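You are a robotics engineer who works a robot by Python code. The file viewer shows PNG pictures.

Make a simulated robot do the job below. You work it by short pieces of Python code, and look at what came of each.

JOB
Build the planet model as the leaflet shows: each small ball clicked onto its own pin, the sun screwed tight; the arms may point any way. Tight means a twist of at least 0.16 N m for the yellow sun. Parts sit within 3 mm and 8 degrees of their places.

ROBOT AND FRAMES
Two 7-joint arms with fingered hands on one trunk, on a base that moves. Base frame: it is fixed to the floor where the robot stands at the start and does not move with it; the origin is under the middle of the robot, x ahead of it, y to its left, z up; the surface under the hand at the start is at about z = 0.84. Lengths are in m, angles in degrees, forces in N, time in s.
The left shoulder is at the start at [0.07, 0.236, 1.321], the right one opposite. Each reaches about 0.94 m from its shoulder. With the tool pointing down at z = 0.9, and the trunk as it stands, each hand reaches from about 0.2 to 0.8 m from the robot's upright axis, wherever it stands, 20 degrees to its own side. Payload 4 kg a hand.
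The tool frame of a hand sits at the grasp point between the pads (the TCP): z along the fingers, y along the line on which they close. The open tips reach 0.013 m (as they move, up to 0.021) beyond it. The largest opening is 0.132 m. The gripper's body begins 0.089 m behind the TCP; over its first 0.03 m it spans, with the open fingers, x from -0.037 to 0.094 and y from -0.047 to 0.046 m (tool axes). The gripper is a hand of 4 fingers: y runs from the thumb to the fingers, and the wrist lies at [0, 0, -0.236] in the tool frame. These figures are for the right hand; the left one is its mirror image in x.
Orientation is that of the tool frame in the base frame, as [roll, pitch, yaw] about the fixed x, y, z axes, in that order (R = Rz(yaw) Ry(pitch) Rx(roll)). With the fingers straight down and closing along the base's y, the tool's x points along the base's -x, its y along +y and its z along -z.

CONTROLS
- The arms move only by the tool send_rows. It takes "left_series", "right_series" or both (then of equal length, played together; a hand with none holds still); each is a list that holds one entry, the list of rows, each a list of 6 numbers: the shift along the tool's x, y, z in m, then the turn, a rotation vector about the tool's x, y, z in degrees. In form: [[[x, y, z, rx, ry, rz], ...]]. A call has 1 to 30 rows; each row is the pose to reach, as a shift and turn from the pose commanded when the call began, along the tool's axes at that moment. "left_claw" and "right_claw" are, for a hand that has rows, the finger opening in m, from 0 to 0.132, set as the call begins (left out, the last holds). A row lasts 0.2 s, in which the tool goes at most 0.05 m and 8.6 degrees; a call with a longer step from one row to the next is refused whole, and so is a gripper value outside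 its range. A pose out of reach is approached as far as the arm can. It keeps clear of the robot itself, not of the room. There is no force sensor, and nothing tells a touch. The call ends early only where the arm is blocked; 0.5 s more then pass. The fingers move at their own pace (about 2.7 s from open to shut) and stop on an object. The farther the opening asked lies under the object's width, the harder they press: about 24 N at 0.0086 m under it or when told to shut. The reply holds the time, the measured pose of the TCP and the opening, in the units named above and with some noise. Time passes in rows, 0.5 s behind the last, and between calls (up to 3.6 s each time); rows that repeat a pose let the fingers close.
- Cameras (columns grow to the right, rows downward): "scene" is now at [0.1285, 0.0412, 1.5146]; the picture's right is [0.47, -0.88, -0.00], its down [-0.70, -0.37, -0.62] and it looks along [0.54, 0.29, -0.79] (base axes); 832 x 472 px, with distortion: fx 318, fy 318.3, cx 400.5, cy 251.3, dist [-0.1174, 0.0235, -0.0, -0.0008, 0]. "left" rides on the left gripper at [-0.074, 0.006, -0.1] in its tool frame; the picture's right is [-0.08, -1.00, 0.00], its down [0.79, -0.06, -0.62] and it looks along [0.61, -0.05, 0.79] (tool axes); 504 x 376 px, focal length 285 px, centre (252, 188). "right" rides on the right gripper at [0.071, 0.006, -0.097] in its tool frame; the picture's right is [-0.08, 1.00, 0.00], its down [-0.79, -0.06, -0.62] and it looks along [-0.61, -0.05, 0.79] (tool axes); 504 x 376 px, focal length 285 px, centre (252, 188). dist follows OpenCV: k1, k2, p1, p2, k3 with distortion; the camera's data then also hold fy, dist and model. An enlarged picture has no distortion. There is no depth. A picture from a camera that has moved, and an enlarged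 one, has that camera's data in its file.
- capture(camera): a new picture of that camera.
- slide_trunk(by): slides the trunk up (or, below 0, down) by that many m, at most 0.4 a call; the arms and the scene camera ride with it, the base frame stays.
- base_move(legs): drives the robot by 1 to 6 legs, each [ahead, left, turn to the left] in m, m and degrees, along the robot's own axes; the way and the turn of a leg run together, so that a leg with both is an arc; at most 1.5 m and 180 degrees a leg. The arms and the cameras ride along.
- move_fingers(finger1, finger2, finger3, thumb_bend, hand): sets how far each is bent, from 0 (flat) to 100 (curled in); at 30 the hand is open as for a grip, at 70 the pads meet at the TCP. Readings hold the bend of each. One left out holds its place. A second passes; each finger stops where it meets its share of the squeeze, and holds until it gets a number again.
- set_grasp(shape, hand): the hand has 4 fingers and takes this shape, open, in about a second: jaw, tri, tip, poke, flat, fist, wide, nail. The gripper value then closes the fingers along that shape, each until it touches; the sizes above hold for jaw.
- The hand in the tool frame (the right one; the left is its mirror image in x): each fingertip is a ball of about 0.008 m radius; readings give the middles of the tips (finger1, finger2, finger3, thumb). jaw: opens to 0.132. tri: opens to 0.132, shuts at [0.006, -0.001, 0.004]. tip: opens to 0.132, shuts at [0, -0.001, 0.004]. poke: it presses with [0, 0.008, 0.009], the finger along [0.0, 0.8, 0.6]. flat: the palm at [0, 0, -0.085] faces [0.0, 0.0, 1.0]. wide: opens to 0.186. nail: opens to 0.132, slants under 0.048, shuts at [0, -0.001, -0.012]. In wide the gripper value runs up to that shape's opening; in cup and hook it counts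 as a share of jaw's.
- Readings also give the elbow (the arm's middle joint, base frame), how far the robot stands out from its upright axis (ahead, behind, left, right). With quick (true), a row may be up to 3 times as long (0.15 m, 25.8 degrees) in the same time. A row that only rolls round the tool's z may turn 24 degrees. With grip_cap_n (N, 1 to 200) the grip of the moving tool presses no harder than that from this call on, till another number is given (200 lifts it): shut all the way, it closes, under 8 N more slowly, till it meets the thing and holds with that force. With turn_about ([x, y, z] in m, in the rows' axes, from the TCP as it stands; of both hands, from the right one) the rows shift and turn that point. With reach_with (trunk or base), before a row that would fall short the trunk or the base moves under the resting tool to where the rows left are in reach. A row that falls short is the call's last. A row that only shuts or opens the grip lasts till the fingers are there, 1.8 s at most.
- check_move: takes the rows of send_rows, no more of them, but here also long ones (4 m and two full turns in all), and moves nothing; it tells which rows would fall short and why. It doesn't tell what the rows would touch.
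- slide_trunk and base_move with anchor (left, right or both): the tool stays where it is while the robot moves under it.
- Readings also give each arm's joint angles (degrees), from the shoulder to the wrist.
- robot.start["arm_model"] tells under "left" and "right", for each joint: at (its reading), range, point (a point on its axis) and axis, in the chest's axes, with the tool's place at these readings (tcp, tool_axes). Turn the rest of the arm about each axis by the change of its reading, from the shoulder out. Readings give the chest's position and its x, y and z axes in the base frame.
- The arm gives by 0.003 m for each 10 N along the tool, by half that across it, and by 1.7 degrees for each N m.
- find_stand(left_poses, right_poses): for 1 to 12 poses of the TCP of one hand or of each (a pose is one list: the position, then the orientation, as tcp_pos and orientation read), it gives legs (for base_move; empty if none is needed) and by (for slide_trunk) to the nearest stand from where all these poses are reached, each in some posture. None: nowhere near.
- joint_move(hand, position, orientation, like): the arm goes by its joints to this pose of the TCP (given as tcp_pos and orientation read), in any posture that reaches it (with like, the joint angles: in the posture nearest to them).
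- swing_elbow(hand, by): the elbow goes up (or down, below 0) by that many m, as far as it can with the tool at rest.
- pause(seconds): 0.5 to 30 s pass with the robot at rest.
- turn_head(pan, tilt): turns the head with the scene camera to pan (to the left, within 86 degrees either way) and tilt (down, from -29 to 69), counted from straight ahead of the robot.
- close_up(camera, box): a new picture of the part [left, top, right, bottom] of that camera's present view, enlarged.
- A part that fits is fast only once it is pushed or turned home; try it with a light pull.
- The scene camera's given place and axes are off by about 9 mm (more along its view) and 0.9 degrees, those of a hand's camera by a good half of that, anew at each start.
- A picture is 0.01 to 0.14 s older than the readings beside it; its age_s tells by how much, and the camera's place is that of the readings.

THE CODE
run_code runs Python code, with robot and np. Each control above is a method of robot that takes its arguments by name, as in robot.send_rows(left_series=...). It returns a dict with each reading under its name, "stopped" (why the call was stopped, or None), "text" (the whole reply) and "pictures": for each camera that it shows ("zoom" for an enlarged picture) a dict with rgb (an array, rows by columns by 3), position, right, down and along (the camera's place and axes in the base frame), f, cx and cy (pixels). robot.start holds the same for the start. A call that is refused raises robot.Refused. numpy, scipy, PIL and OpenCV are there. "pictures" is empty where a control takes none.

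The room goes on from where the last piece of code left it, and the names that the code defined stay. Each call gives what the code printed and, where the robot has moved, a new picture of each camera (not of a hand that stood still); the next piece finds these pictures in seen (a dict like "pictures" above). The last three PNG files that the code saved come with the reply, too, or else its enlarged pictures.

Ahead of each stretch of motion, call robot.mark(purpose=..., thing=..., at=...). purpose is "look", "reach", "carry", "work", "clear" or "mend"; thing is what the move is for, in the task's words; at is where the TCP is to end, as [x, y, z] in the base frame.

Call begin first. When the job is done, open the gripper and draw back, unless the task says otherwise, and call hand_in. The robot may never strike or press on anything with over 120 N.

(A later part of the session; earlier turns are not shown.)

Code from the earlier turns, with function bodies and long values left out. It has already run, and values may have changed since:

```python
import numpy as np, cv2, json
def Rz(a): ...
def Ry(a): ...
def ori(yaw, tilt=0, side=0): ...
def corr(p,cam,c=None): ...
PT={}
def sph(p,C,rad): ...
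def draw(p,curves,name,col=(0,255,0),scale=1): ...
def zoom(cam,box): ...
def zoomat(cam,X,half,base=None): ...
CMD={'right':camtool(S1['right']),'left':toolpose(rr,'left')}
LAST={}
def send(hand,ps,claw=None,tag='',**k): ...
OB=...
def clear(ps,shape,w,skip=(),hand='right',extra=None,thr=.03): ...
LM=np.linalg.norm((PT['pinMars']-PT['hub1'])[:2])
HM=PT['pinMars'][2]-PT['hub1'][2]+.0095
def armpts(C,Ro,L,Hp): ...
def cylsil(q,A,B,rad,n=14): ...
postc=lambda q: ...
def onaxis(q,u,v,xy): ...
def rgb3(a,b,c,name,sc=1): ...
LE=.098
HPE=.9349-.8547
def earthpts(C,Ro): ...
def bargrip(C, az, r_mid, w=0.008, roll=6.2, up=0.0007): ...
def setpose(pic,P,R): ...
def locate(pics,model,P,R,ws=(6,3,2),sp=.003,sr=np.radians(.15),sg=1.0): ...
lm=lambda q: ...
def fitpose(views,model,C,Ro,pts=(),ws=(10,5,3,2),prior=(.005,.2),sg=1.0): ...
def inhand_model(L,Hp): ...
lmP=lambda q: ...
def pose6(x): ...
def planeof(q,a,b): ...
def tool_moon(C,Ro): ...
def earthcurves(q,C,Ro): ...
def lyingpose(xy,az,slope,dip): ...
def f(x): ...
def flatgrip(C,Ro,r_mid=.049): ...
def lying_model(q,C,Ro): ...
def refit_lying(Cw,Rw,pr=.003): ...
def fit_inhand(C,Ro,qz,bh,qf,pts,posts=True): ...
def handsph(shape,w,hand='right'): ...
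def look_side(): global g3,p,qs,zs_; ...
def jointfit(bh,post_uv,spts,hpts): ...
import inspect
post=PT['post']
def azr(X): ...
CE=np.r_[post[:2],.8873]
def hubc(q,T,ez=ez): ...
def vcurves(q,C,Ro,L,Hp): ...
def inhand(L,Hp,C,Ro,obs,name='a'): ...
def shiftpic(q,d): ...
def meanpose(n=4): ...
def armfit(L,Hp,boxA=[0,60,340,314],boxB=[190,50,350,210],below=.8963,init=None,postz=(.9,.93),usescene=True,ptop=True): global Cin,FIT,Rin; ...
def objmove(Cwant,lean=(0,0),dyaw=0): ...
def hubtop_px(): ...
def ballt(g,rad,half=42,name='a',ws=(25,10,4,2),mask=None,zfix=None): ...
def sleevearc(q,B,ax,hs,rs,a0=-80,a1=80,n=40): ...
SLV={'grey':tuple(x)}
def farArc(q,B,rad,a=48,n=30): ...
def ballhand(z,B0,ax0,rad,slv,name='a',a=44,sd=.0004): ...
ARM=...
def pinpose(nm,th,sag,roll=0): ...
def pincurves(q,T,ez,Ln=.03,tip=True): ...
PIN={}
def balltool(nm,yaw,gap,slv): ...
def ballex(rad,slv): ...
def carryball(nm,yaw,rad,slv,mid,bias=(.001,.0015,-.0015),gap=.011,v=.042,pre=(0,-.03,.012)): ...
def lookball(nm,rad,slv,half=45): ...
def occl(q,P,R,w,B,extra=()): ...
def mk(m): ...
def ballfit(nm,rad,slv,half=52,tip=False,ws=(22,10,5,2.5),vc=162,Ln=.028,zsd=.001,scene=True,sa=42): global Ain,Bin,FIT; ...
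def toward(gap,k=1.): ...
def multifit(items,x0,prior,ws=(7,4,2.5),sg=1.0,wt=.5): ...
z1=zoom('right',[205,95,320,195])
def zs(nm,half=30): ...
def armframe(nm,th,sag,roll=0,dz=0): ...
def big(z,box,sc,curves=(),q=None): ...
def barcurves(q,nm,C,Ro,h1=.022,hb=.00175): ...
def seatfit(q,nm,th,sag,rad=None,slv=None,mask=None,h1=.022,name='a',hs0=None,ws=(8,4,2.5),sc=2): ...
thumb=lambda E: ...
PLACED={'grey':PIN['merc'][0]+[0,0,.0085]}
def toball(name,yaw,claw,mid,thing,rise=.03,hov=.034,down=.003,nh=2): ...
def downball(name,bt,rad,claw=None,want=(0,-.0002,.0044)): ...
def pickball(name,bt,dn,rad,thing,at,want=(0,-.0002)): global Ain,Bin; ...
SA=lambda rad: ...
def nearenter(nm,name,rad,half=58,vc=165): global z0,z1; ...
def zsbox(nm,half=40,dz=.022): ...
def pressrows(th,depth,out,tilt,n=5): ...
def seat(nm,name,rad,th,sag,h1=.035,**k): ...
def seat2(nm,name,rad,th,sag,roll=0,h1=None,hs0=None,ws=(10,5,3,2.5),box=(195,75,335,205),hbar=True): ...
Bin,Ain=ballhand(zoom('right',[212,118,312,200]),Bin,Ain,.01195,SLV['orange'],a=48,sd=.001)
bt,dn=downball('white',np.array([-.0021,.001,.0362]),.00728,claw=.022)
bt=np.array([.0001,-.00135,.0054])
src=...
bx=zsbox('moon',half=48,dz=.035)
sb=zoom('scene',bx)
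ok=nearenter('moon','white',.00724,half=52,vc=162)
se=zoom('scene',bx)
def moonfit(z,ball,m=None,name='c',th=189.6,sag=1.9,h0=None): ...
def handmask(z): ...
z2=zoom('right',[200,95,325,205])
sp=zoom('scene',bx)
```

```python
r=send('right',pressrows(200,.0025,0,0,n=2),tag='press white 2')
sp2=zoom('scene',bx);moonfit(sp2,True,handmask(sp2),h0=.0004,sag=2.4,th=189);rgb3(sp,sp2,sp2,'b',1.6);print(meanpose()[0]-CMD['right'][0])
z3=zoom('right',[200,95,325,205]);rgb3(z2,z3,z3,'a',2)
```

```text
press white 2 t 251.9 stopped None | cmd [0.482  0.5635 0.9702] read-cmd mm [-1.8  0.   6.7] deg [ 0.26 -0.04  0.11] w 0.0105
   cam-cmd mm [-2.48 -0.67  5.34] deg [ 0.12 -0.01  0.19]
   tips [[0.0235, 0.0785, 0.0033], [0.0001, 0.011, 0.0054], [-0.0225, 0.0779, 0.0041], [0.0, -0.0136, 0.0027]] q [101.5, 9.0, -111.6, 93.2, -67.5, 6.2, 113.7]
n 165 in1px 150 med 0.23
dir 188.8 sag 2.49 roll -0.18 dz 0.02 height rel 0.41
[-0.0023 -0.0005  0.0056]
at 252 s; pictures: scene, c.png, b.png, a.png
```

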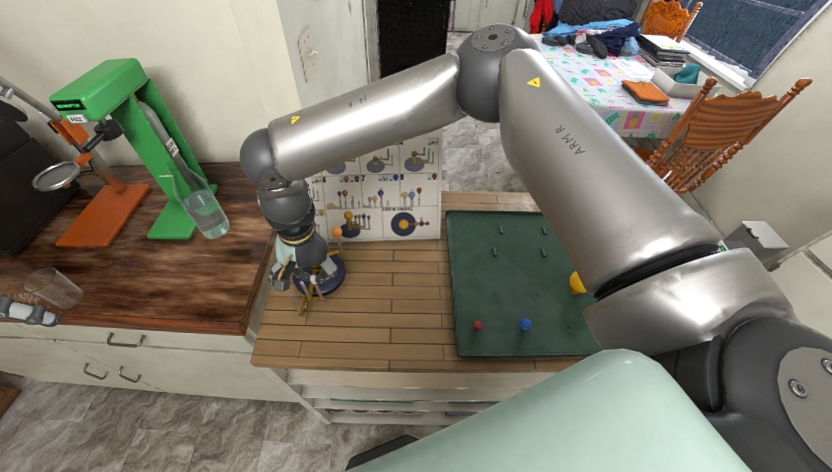

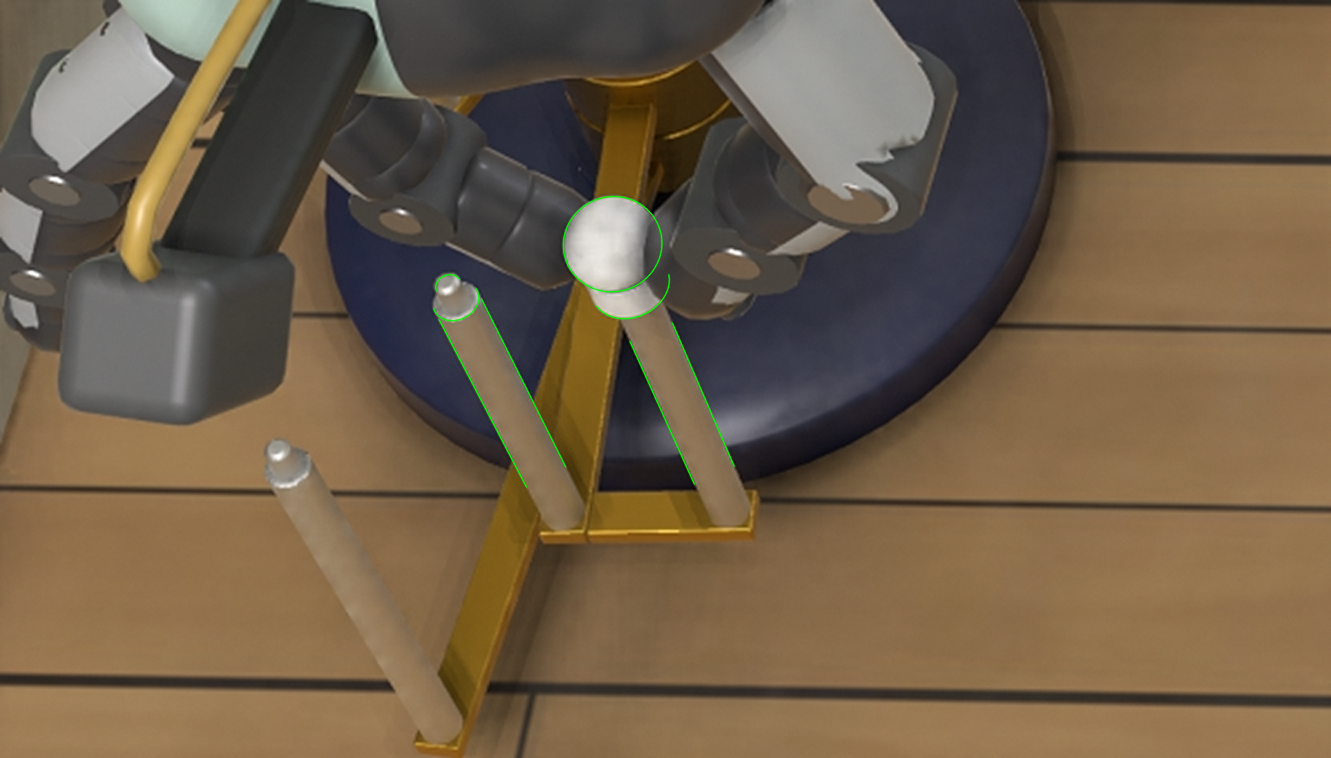

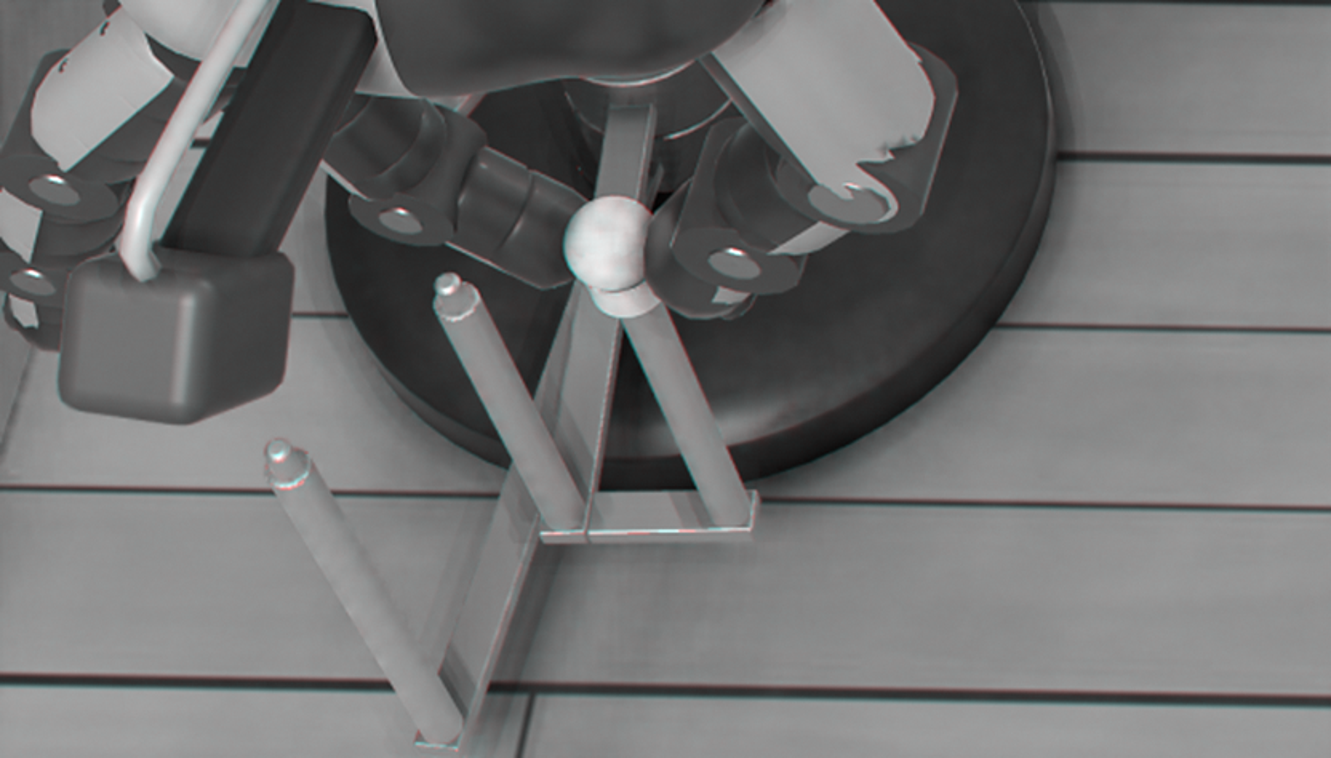

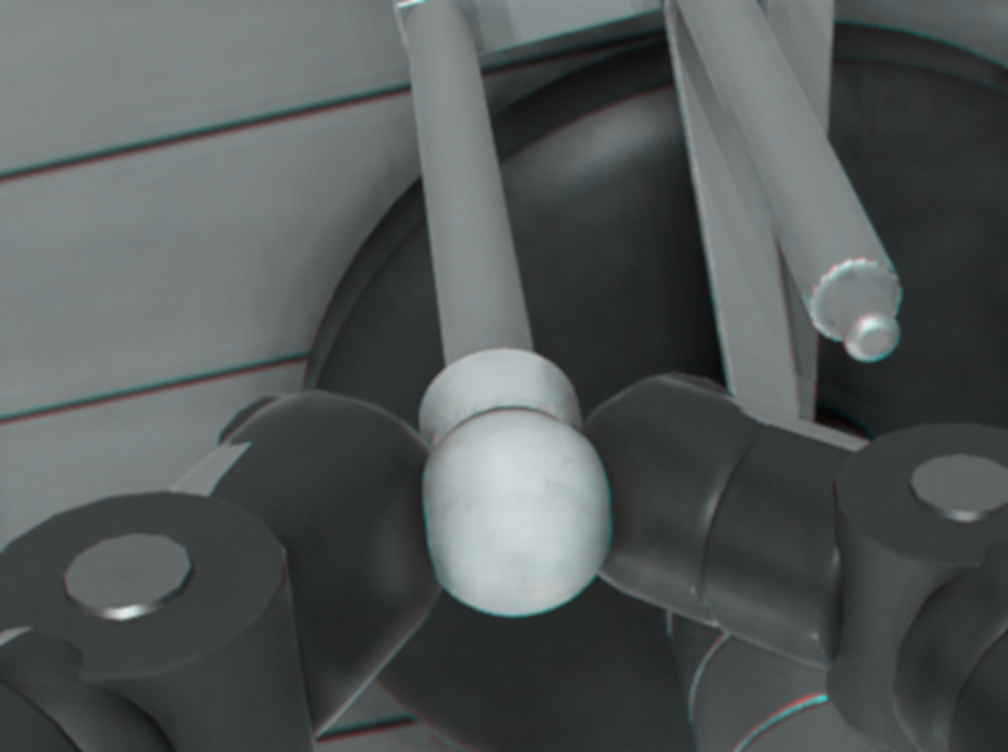

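```python
r=send('right',pressrows(197,-.0125,-.0055,-3.5,n=5),tag='pull white')
sp3=zoom('scene',bx);moonfit(sp3,True,handmask(sp3),h0=.0004,sag=-1.2,th=189.3);rgb3(sp2,sp3,sp3,'b',1.6);print(meanpose()[0]-CMD['right'][0])
z4=zoom('right',[200,95,325,205]);rgb3(z3,z4,z4,'a',2)
```

```text
pull white t 253.2 stopped None | cmd [0.4881 0.5654 0.9827] read-cmd mm [-2.2 -1.7  2.1] deg [ 0.18 -0.39 -0.02] w 0.0105
   cam-cmd mm [-1.25 -2.69  1.19] deg [ 0.14 -0.25  0.01]
   tips [[0.0235, 0.0785, 0.0033], [0.0001, 0.011, 0.0054], [-0.0225, 0.0779, 0.0041], [0.0, -0.0136, 0.0027]] q [101.6, 9.3, -111.0, 89.8, -68.4, 10.8, 110.6]
n 168 in1px 153 med 0.02
dir 189.45 sag -1.0 roll 0.29 dz 0.17 height rel 0.54
[-0.0014 -0.0025  0.0014]
at 253 s; pictures: scene, right, c.png, b.png, a.png
```

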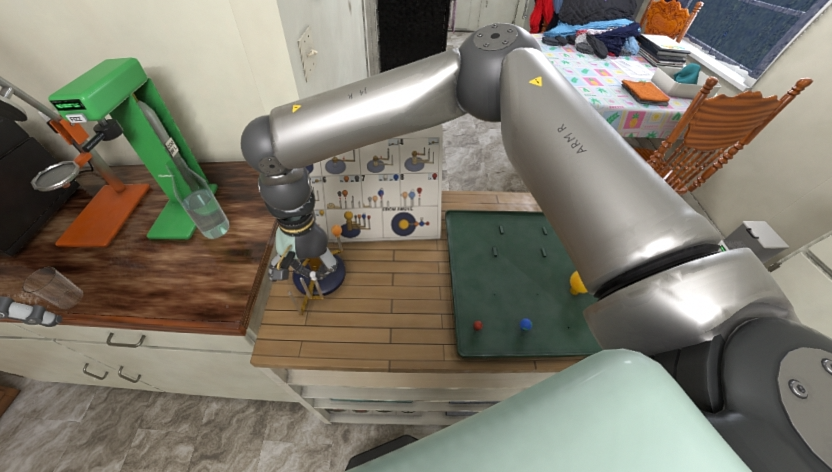

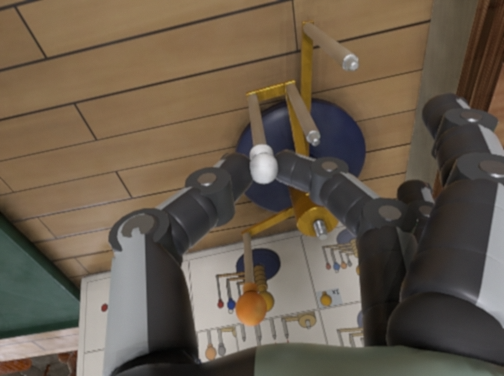

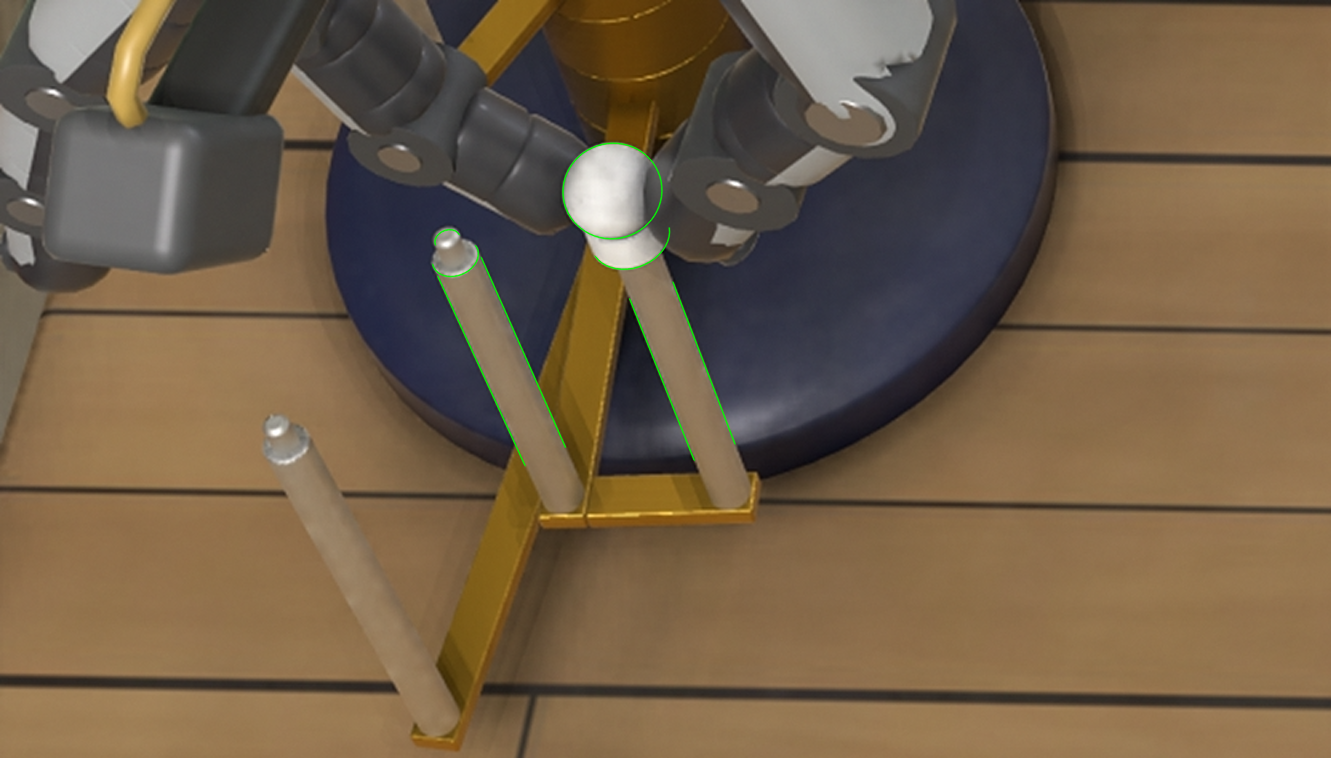

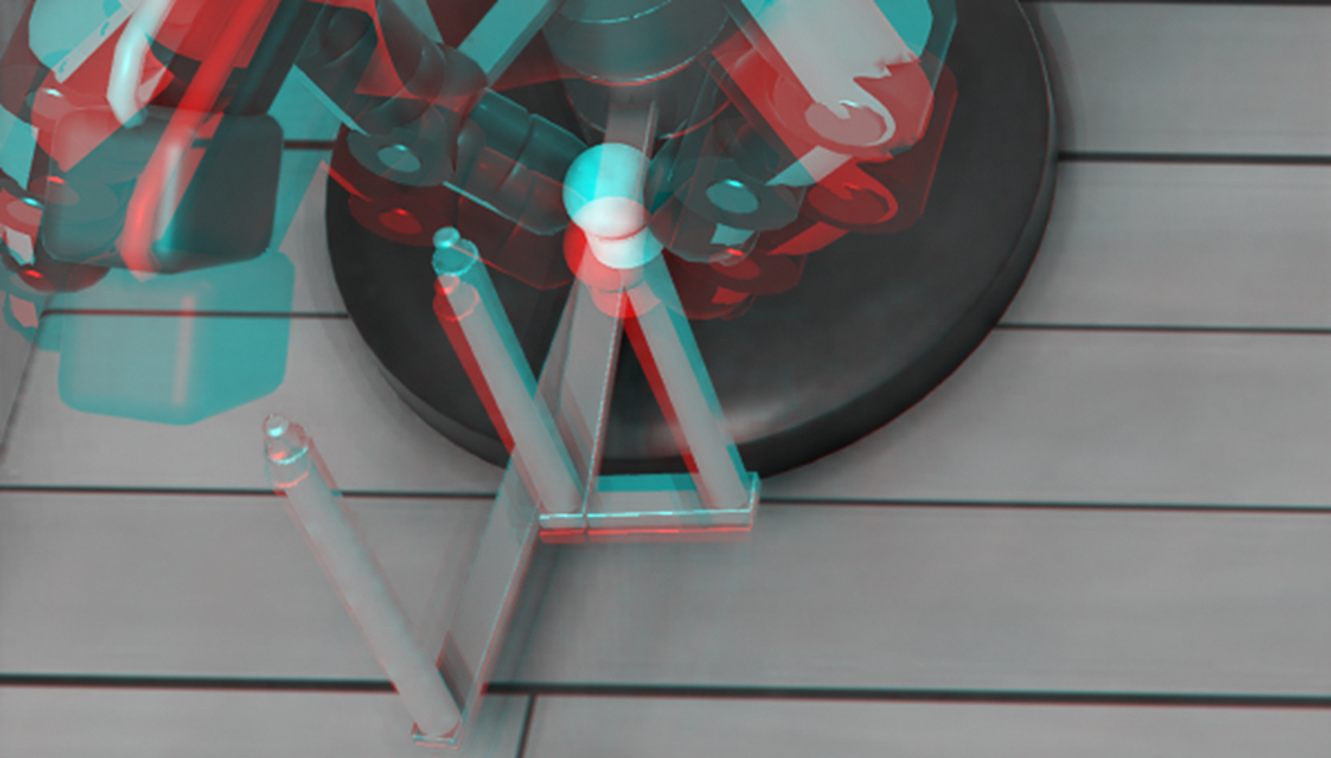

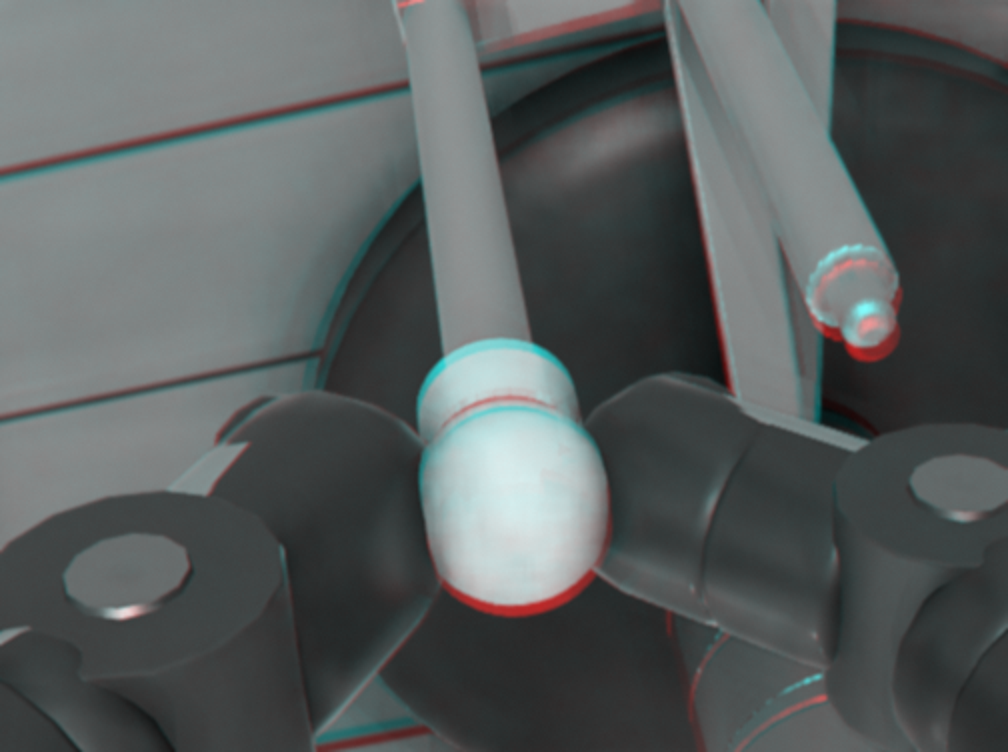

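```python
SPL=np.array([[sx*.023,y,z,.009] for sx in(-1,1) for y,z in((.077,.004),(.085,.001),(.094,-.005),(.074,-.008),(.07,-.02))])
clear([(PT['blue']+[0,0,.004],ori(45))],'tip',.035,skip=('blue',),extra=SPL,thr=.03)
PLACED['white']=PIN['moon'][0]+[0,0,.0075];OB['white']=(np.array([PLACED['white']]),.0073)
robot.mark(purpose='clear',thing='white ball',at=np.round(CMD['right'][0]+[0,0,.03],3).tolist())
r=send('right',pressrows(197,.0045,.0038,2.4,n=2),tag='set back')
g=toball('blue',45,.025,[(.48,.46,1.02),(.485,.22,.965)],'blue ball',down=0,nh=1)
bt,z=ballt(g,.01345,zfix=g[2],half=45)
moonfit(zoom('scene',bx),True,None,h0=.0004,sag=1.5,th=189.3)
```

```text
clearances {'red': (0.0265, 0.0, (-0.023, 0.085, 0.001)), 'rim': (0.0059, 0.0, (0.023, 0.085, 0.001))}
set back t 254.1 stopped None | cmd [0.4838 0.5641 0.9782] read-cmd mm [-0.8 -2.3  3.1] deg [ 0.18  0.01 -0.  ] w 0.0104
   cam-cmd mm [-1.93 -1.18  1.64] deg [0.16 0.01 0.07]
   tips [[0.0235, 0.0785, 0.0033], [0.0001, 0.011, 0.0054], [-0.0225, 0.0779, 0.0041], [0.0, -0.0136, 0.0027]] q [101.7, 9.2, -111.7, 92.3, -67.3, 7.8, 112.9]
clearances {'blue': (0.014, 14.0, (0.0, -0.022, 0.004))}
18 rows: every row is in reach
right fingertips at the last pose, as now bent (base frame): [[0.417, 0.134, 0.899], [0.481, 0.103, 0.897], [0.45, 0.167, 0.898], [0.498, 0.085, 0.899]]
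at grasp:
clearances {'red': (0.0332, 0.0, (-0.023, 0.103, -0.011)), 'rim': (0.0169, 0.0, (0.023, 0.103, -0.011))}
to blue t 259.8 stopped None | cmd [0.4901 0.096  0.9007] read-cmd mm [-1.6 -0.7  0.6] deg [ 0.   0.  -0.2] w 0.0257
   cam-cmd mm [-1.22 -3.15  1.57] deg [-0.02 -0.04 -0.16]
   tips [[0.023, 0.1029, -0.0113], [-0.0002, 0.0194, 0.005], [-0.023, 0.1014, -0.0125], [-0.0004, -0.0218, 0.0034]] q [105.5, 89.7, -130.8, 130.8, -70.2, -16.2, 23.2]
expected [-1.3784  0.9953 35.3834]
at z prior [-0.32 -0.81 35.38]
ball in tool [-0.13 -0.81 35.04] (60, 60, 0.24)
n 192 in1px 170 med 0.25
dir 188.86 sag 0.84 roll -0.13 dz 0.27 height rel 0.75
at 260 s; pictures: scene, right, a.png, c.png
```

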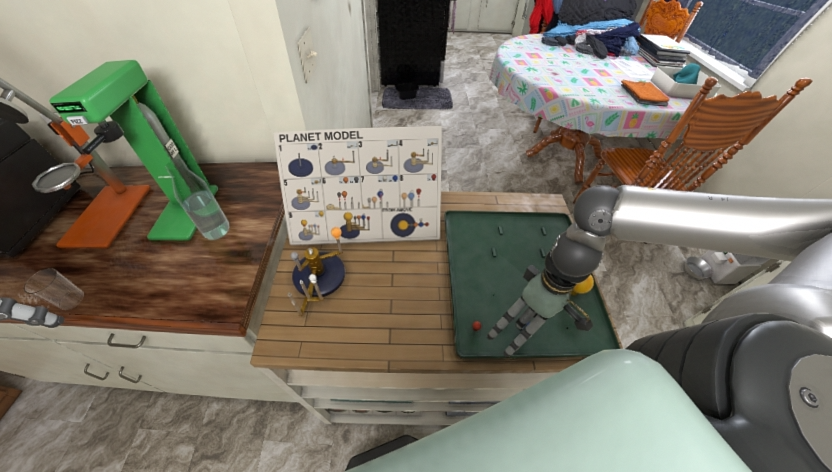

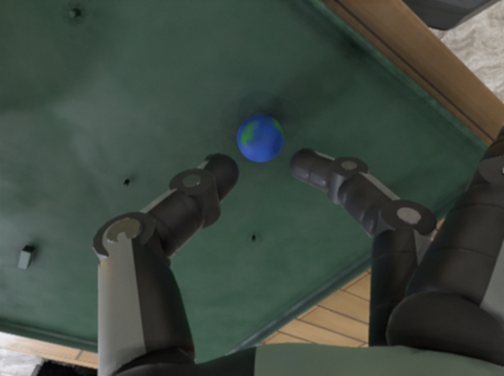

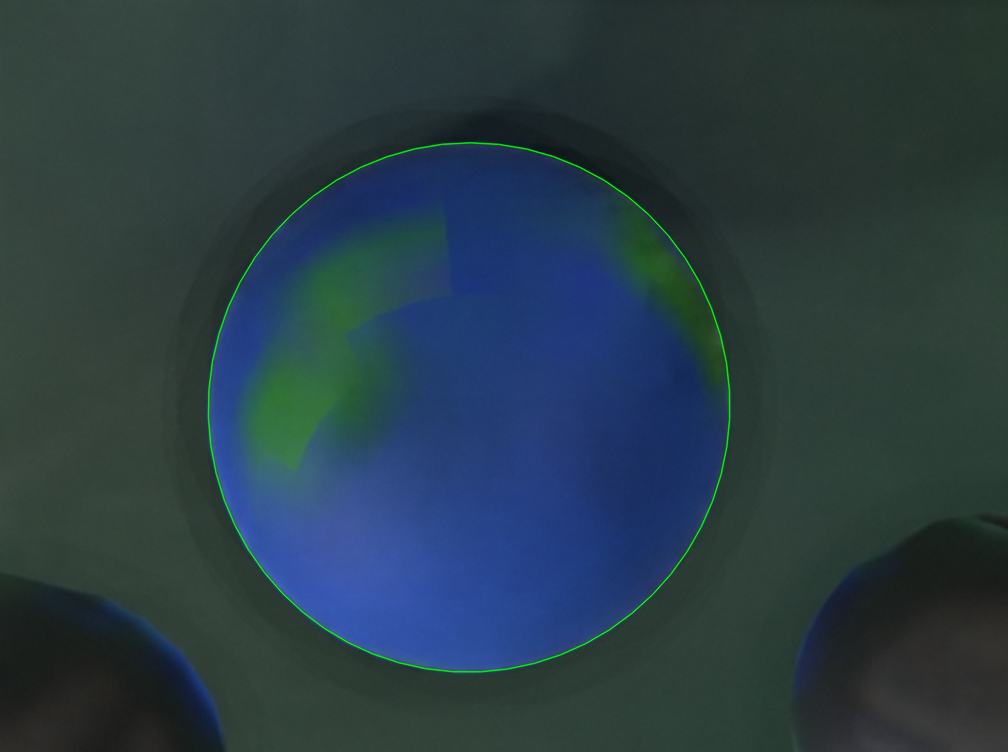

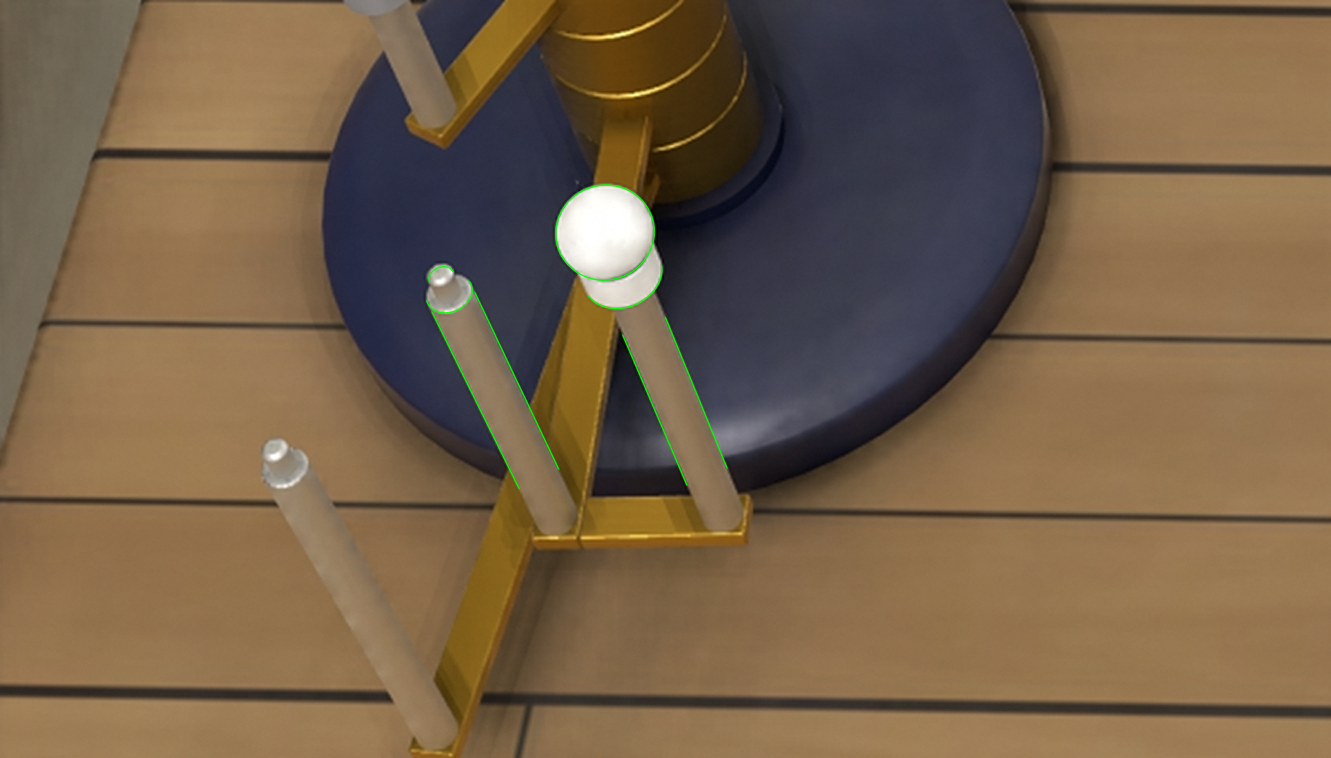

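```python
def repin(nms):
    for nm in nms:
        th=ARM[nm][4];pf=lambda x:pinpose(nm,th+np.degrees(x[0]),1.4+np.degrees(x[1]),np.degrees(x[2]))
        zq=corr(zoomat('scene',pf([0,0,0])[0]-[0,0,.015],30),'scene')
        x=multifit([(lambda x:zq,lambda x,q:pincurves(q,*pf(x),.045),None)],np.zeros(3),lambda x:np.r_[x[0]/.1,x[1]/.02,x[2]/.01],ws=(14,6,3))
        T,ez=pf(x);print(nm,'dir',round(th+np.degrees(x[0]),1),'sag',round(1.4+np.degrees(x[1]),2),'roll',np.degrees(x[2]).round(2),T,'moved',np.round((T-PIN[nm][0])*1e3,1));PIN[nm]=(T,ez)
repin(['earth','mars'])
bt,dn=downball('blue',np.array([-.0002,-.0008,.0352]),.01345,claw=.035)
```

```text
n 65 in1px 57 med 0.05
earth dir 188.8 sag 0.71 roll -0.05 [0.477  0.5911 0.9664] moved [0.8 1.2 1.1]
n 61 in1px 55 med 0.25
mars dir 180.2 sag 0.88 roll -0.29 [0.4437 0.6055 0.9667] moved [0.9 0.7 1.2]
down blue t 261.3 stopped None | cmd [0.4906 0.0958 0.8699] read-cmd mm [-2.6  0.   1.4] deg [ 0.   0.  -0.2] w 0.0349
   cam-cmd mm [-2.85 -0.61  2.04] deg [ 0.03  0.14 -0.09]
   tips [[0.023, 0.1029, -0.0113], [-0.0007, 0.0252, 0.0044], [-0.023, 0.1014, -0.0125], [-0.0001, -0.027, 0.0036]] q [100.9, 86.9, -133.3, 127.8, -62.9, -18.7, 21.0]
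[0.4878 0.0953 0.8718]
at z prior [-0.36 -1.39  4.4 ]
ball in tool [-0.77 -1.39  4.99] (51, 60, 0.26)
sleeve 20.093386622447824 [18.8785] (15, 40, 1.04)
at 261 s; pictures: scene, right, a.png
```

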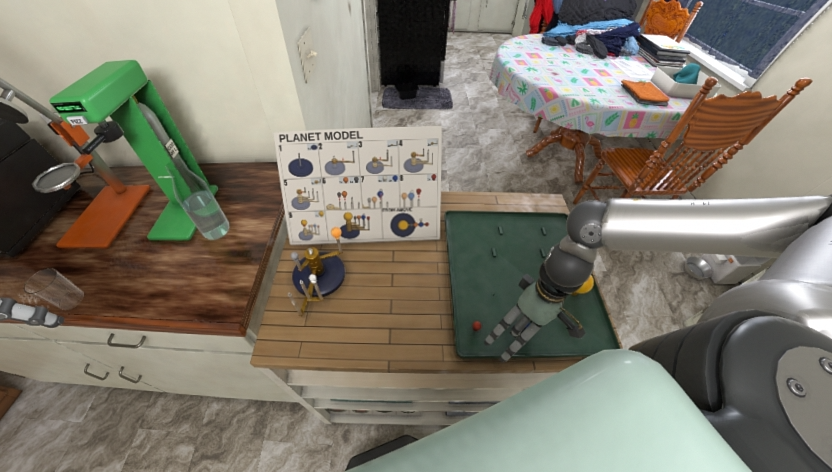

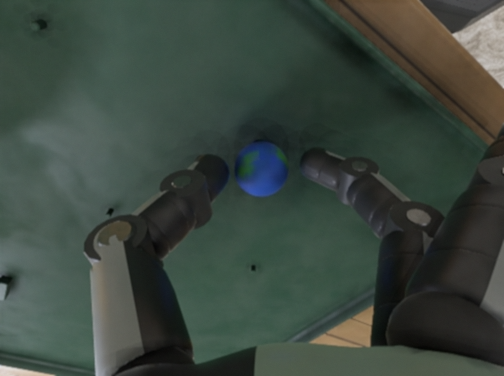

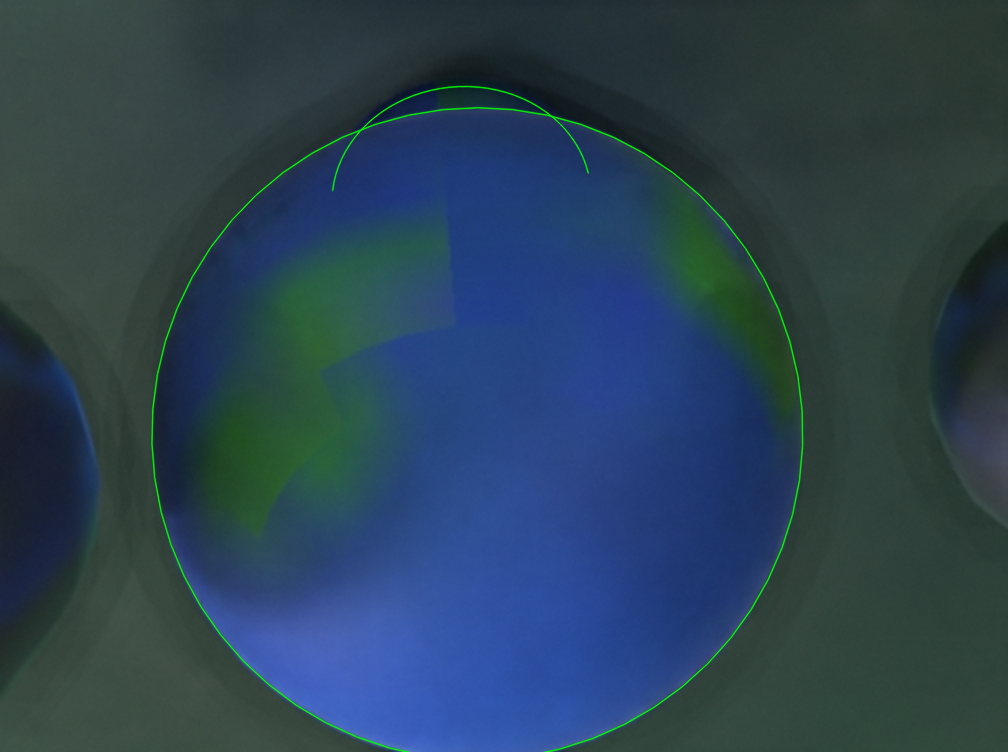

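```python
SLV['blue']=(.0196,.00594);SA=lambda rad: 70 if rad<.0105 else 50 if rad<.0125 else 34
ok=pickball('blue',np.array([-.0006,-.0014,.0048]),dn,.01345,'blue ball onto the main pin of the Earth arm',[0.477,0.591,0.99],dz=.0003);print(ok)
for yaw in(70,80,90):
    P_,R_=balltool('earth',yaw,-.009,SLV['blue']);print(yaw);clear([(P_,R_)],'tip',.036,skip=('blue',),thr=.03,extra=SPL)
if ok:
    HELD=('blue',);ps=carryball('earth',80,.01345,SLV['blue'],[(.475,.17,.95),(.46,.42,1.025)],bias=(.0012,.001,-.0015),pre=(-.004,-.025,.02))
    if ps:
        r=send('right',ps,tag='hover blue');ballfit('earth',.01345,SLV['blue'],half=60,vc=166)
```

```text
pinch blue t 262.4 stopped None | cmd [0.4919 0.0953 0.8696] read-cmd mm [-2.1 -1.1  0.8] deg [ 0.07  0.07 -0.2 ] w 0.0241
   cam-cmd mm [-2.53  0.13  1.9 ] deg [ 0.02  0.06 -0.04]
   tips [[0.023, 0.0969, -0.0073], [-0.0003, 0.0169, 0.0044], [-0.023, 0.097, -0.0078], [-0.0003, -0.0207, 0.0036]] q [100.8, 86.8, -133.2, 127.5, -62.8, -18.5, 20.8]
lift blue t 263.5 stopped None | cmd [0.4919 0.0953 0.8846] read-cmd mm [-3.1  0.3  0.6] deg [ 0.07  0.07 -0.2 ] w 0.0232
   cam-cmd mm [-3.49  0.58  0.31] deg [ 0.01  0.05 -0.19]
   tips [[0.023, 0.0782, 0.0046], [-0.0002, 0.0173, 0.0049], [-0.0233, 0.0797, 0.0028], [-0.0003, -0.0207, 0.0036]] q [102.2, 88.2, -131.3, 129.0, -66.3, -17.5, 21.9]
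n 68 in1px 68 med 0.11
ball [-0.33 -0.66  4.22] axis tilt deg [ 0.63 -0.47] mouth [-0.12 -0.82 23.82]
True
70
clearances {'white': (0.0118, 0.0, (0.0, -0.028, 0.004)), 'mars': (0.0053, 0.0, (0.0, 0.026, 0.005)), 'earth': (0.0176, 0.0, (0.0, -0.028, 0.004))}
80
clearances {'grey': (0.0269, 0.0, (0.0, -0.031, -0.004)), 'white': (0.0159, 0.0, (0.0, -0.028, 0.004)), 'mars': (0.0067, 0.0, (0.0, 0.026, 0.005)), 'earth': (0.0177, 0.0, (0.0, 0.026, 0.005))}
90
clearances {'grey': (0.0224, 0.0, (0.0, -0.031, -0.004)), 'white': (0.0197, 0.0, (0.0, -0.028, 0.004)), 'mars': (0.0094, 0.0, (0.0, 0.026, 0.005)), 'earth': (0.0174, 0.0, (0.0, 0.026, 0.005))}
clearances {'white': (0.0109, 14.5, (-0.0, -0.001, 0.018)), 'earth': (0.0105, 16.0, (-0.0, -0.001, 0.018)), 'mars': (0.0251, 16.0, (0.0, 0.019, 0.005))}
17 rows: every row is in reach
right fingertips at the last pose, as now bent (base frame): [[0.395, 0.582, 0.997], [0.458, 0.594, 0.997], [0.401, 0.627, 0.999], [0.497, 0.587, 0.999]]
hover blue t 268.1 stopped None | cmd [0.4771 0.5917 0.9997] read-cmd mm [-0.6 -1.1  2.8] deg [ 0.19 -0.04 -0.41] w 0.0232
   cam-cmd mm [-2.06  0.06  2.77] deg [ 0.09  0.06 -0.32]
   tips [[0.0234, 0.0767, 0.004], [0.0004, 0.0168, 0.0052], [-0.0233, 0.0776, 0.0034], [-0.0003, -0.0207, 0.0036]] q [106.0, 2.3, -115.0, 85.3, -65.9, 17.0, 33.5]
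n 236 in1px 223 med 0.24
meas-cmd [-1.77 -0.18  2.77] tool-meas [ 0.95 -0.38 -1.46] Bin [-0.75 -0.78  4.63] pin d [-0.24 -0.19  0.32]
GAP 10.08 LAT [0.84 1.18] axis err deg [-0.09 -0.43]
at 268 s; pictures: scene, right, a.png, b.png, c.png
```

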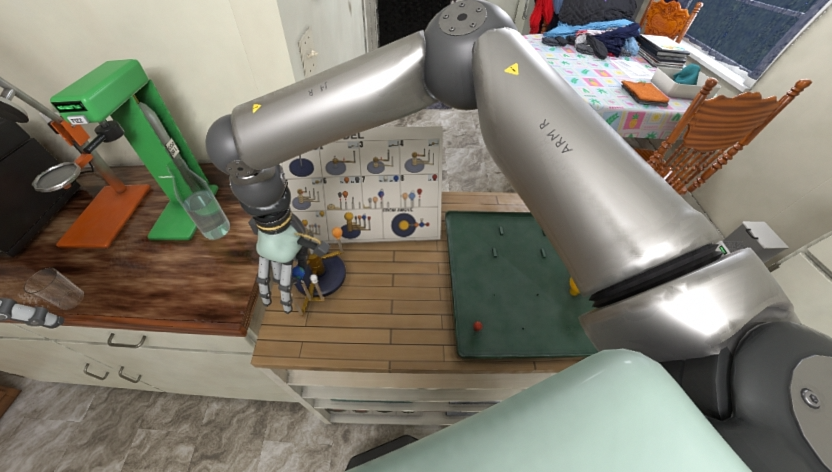

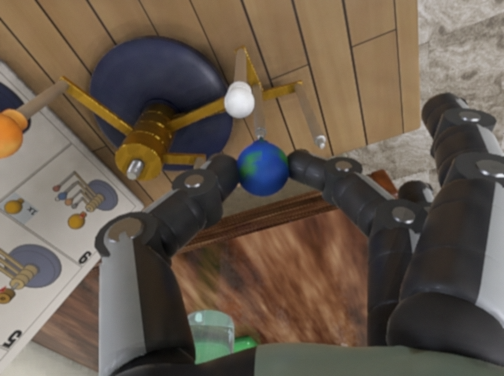

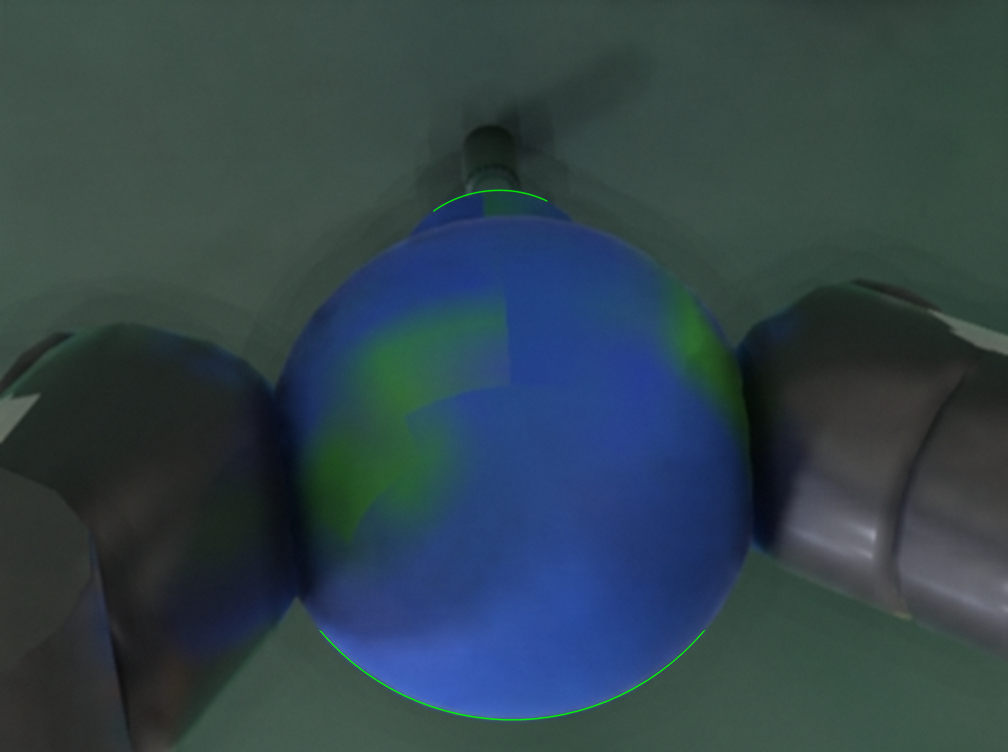

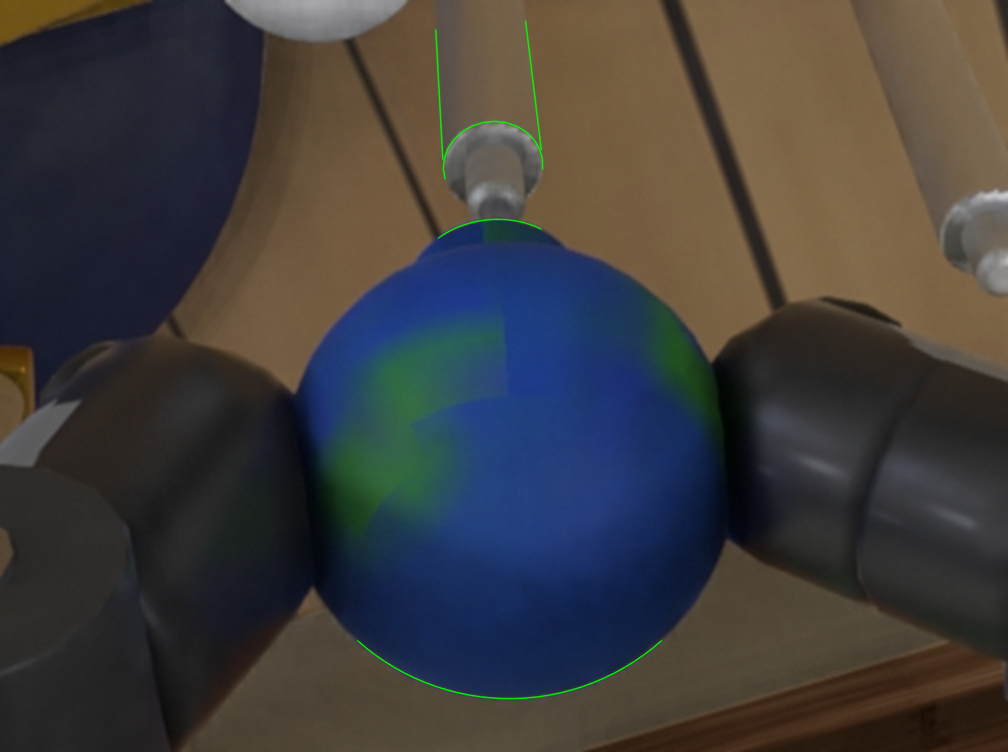

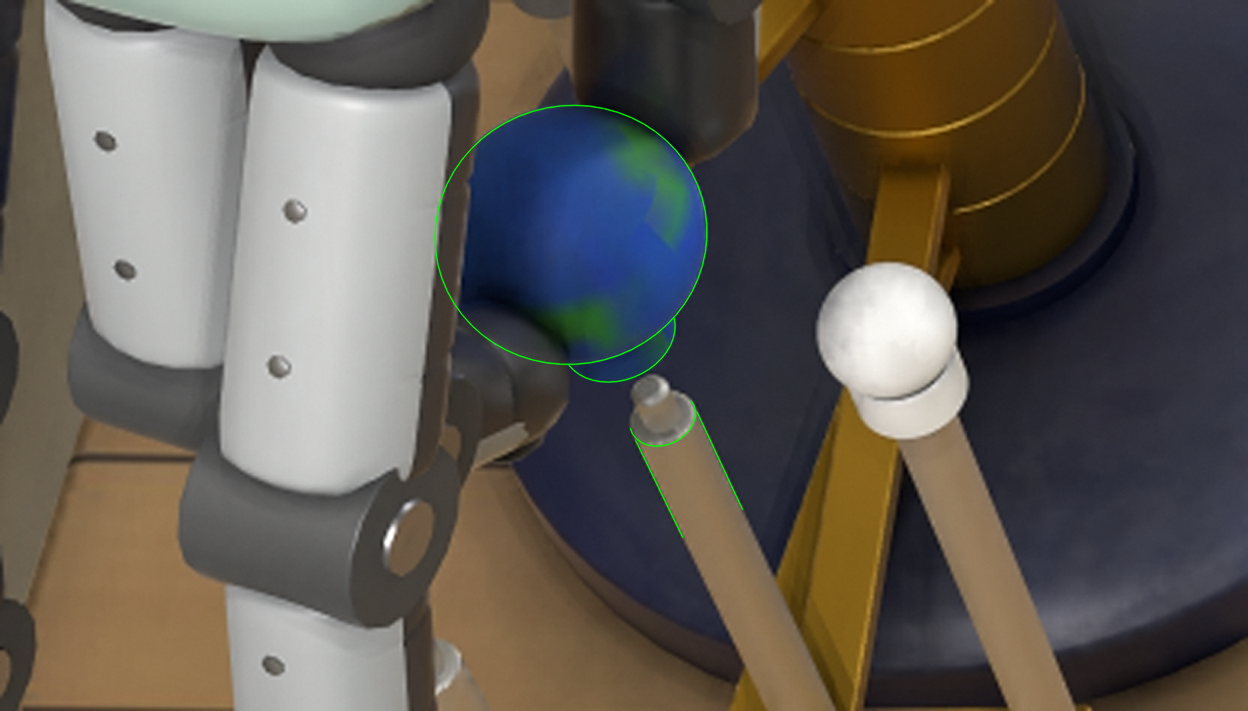

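```python
def earthfit(z,ball,m=None,name='c',th=188.9,sag=.8,h0=0):
    q=corr(z,'scene');slv=SLV['blue'];sw=SLV['white'];hs=HPE-.0055+h0;hw=HPE+.004-.0055+.0006
    def ob(x):
        C,Ro=armframe('earth',th+np.degrees(x[0]),sag+np.degrees(x[1]),np.degrees(x[2]),x[3]);return C+Ro@np.array([LE,0,0]),C+Ro@np.array([LE,.028,0]),Ro[:,2],Ro
    def cv(x,q_):
        E,M,ez,Ro=ob(x);cs=cylsil(q_,E+ez*.015,E+ez*(HPE-.018),.0035,20)+cylsil(q_,M+ez*.015,M+ez*(HPE-.016),.0035,20)+[sph(q_,M+ez*(hw+sw[0]),.00724),sleevearc(q_,M,ez,hw,sw[1],-80,80,20)]
        if ball: cs+=[sph(q_,E+ez*(hs+x[4]+slv[0])+Ro@np.r_[x[5:7],0],.01345),sleevearc(q_,E,ez,hs+x[4],slv[1],-60,60,20)]
        else: cs+=[sleevearc(q_,E,ez,hs+x[4],.0035,-100,100,24)]
        return cs
    x=multifit([(lambda x:q,cv,m)],np.zeros(7),lambda x:np.r_[x[0]/.1,x[1]/.02,x[2]/.01,x[3]/.001,x[4]/.005,x[5:7]/.0002],ws=(9,5,3,2.5))
    print('dir',round(th+np.degrees(x[0]),2),'sag',round(sag+np.degrees(x[1]),2),'roll',np.degrees(x[2]).round(2),'dz',round(x[3]*1e3,2),'height rel',round((h0+x[4])*1e3,2));draw(q,cv(x,q),name,scale=1.6)
bx=zsbox('earth',half=48,dz=.028);sb=zoom('scene',bx);earthfit(sb,False,name='d')
ok=nearenter('earth','blue',.01345,half=60,vc=166);se=zoom('scene',bx)
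if ok: earthfit(se,True,handmask(se),h0=.0025,sag=1.)
```

```text
n 177 in1px 163 med 0.24
dir 188.87 sag 0.73 roll -0.1 dz 0.09 height rel 0.15
near blue t 269.0 stopped None | cmd [0.4765 0.5908 0.9916] read-cmd mm [-1.7  0.   4.2] deg [ 0.19 -0.04 -0.41] w 0.0232
   cam-cmd mm [-0.16 -1.87  4.1 ] deg [ 0.12  0.05 -0.32]
   tips [[0.0234, 0.0767, 0.004], [0.0004, 0.0168, 0.0052], [-0.0233, 0.0776, 0.0034], [-0.0003, -0.0207, 0.0036]] q [105.3, 2.3, -115.3, 85.4, -65.6, 16.2, 33.6]
n 218 in1px 209 med 0.23
meas-cmd [-0.47 -1.49  4.12] tool-meas [ 0.19  0.49 -1.97] Bin [-1.04 -0.78  4.97] pin d [ 0.09 -0.06  0.52]
GAP 2.3 LAT [ 0.36 -0.16] axis err deg [ 0.1  -0.13]
enter blue t 270.3 stopped None | cmd [0.4763 0.5909 0.9853] read-cmd mm [ 0.1 -1.4  3.6] deg [ 0.19 -0.04 -0.41] w 0.0232
   cam-cmd mm [-1.81 -1.    1.44] deg [ 0.15  0.04 -0.4 ]
   tips [[0.0234, 0.0767, 0.004], [0.0004, 0.0168, 0.0052], [-0.0233, 0.0776, 0.0034], [-0.0003, -0.0207, 0.0036]] q [104.4, 2.0, -115.6, 85.0, -65.2, 15.6, 33.6]
n 185 in1px 178 med 0.04
meas-cmd [-1.43 -1.09  1.88] tool-meas [ 0.11  0.28 -0.61] Bin [-1.1  -0.8   5.06] pin d [-0.58 -0.    0.1 ]
GAP -5.06 LAT [-0.32  0.19] axis err deg [-0.07 -0.01]
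n 215 in1px 190 med 0.25
dir 188.8 sag 1.05 roll 0.02 dz 0.18 height rel 1.18
at 270 s; pictures: scene, right, a.png, b.png, c.png
```

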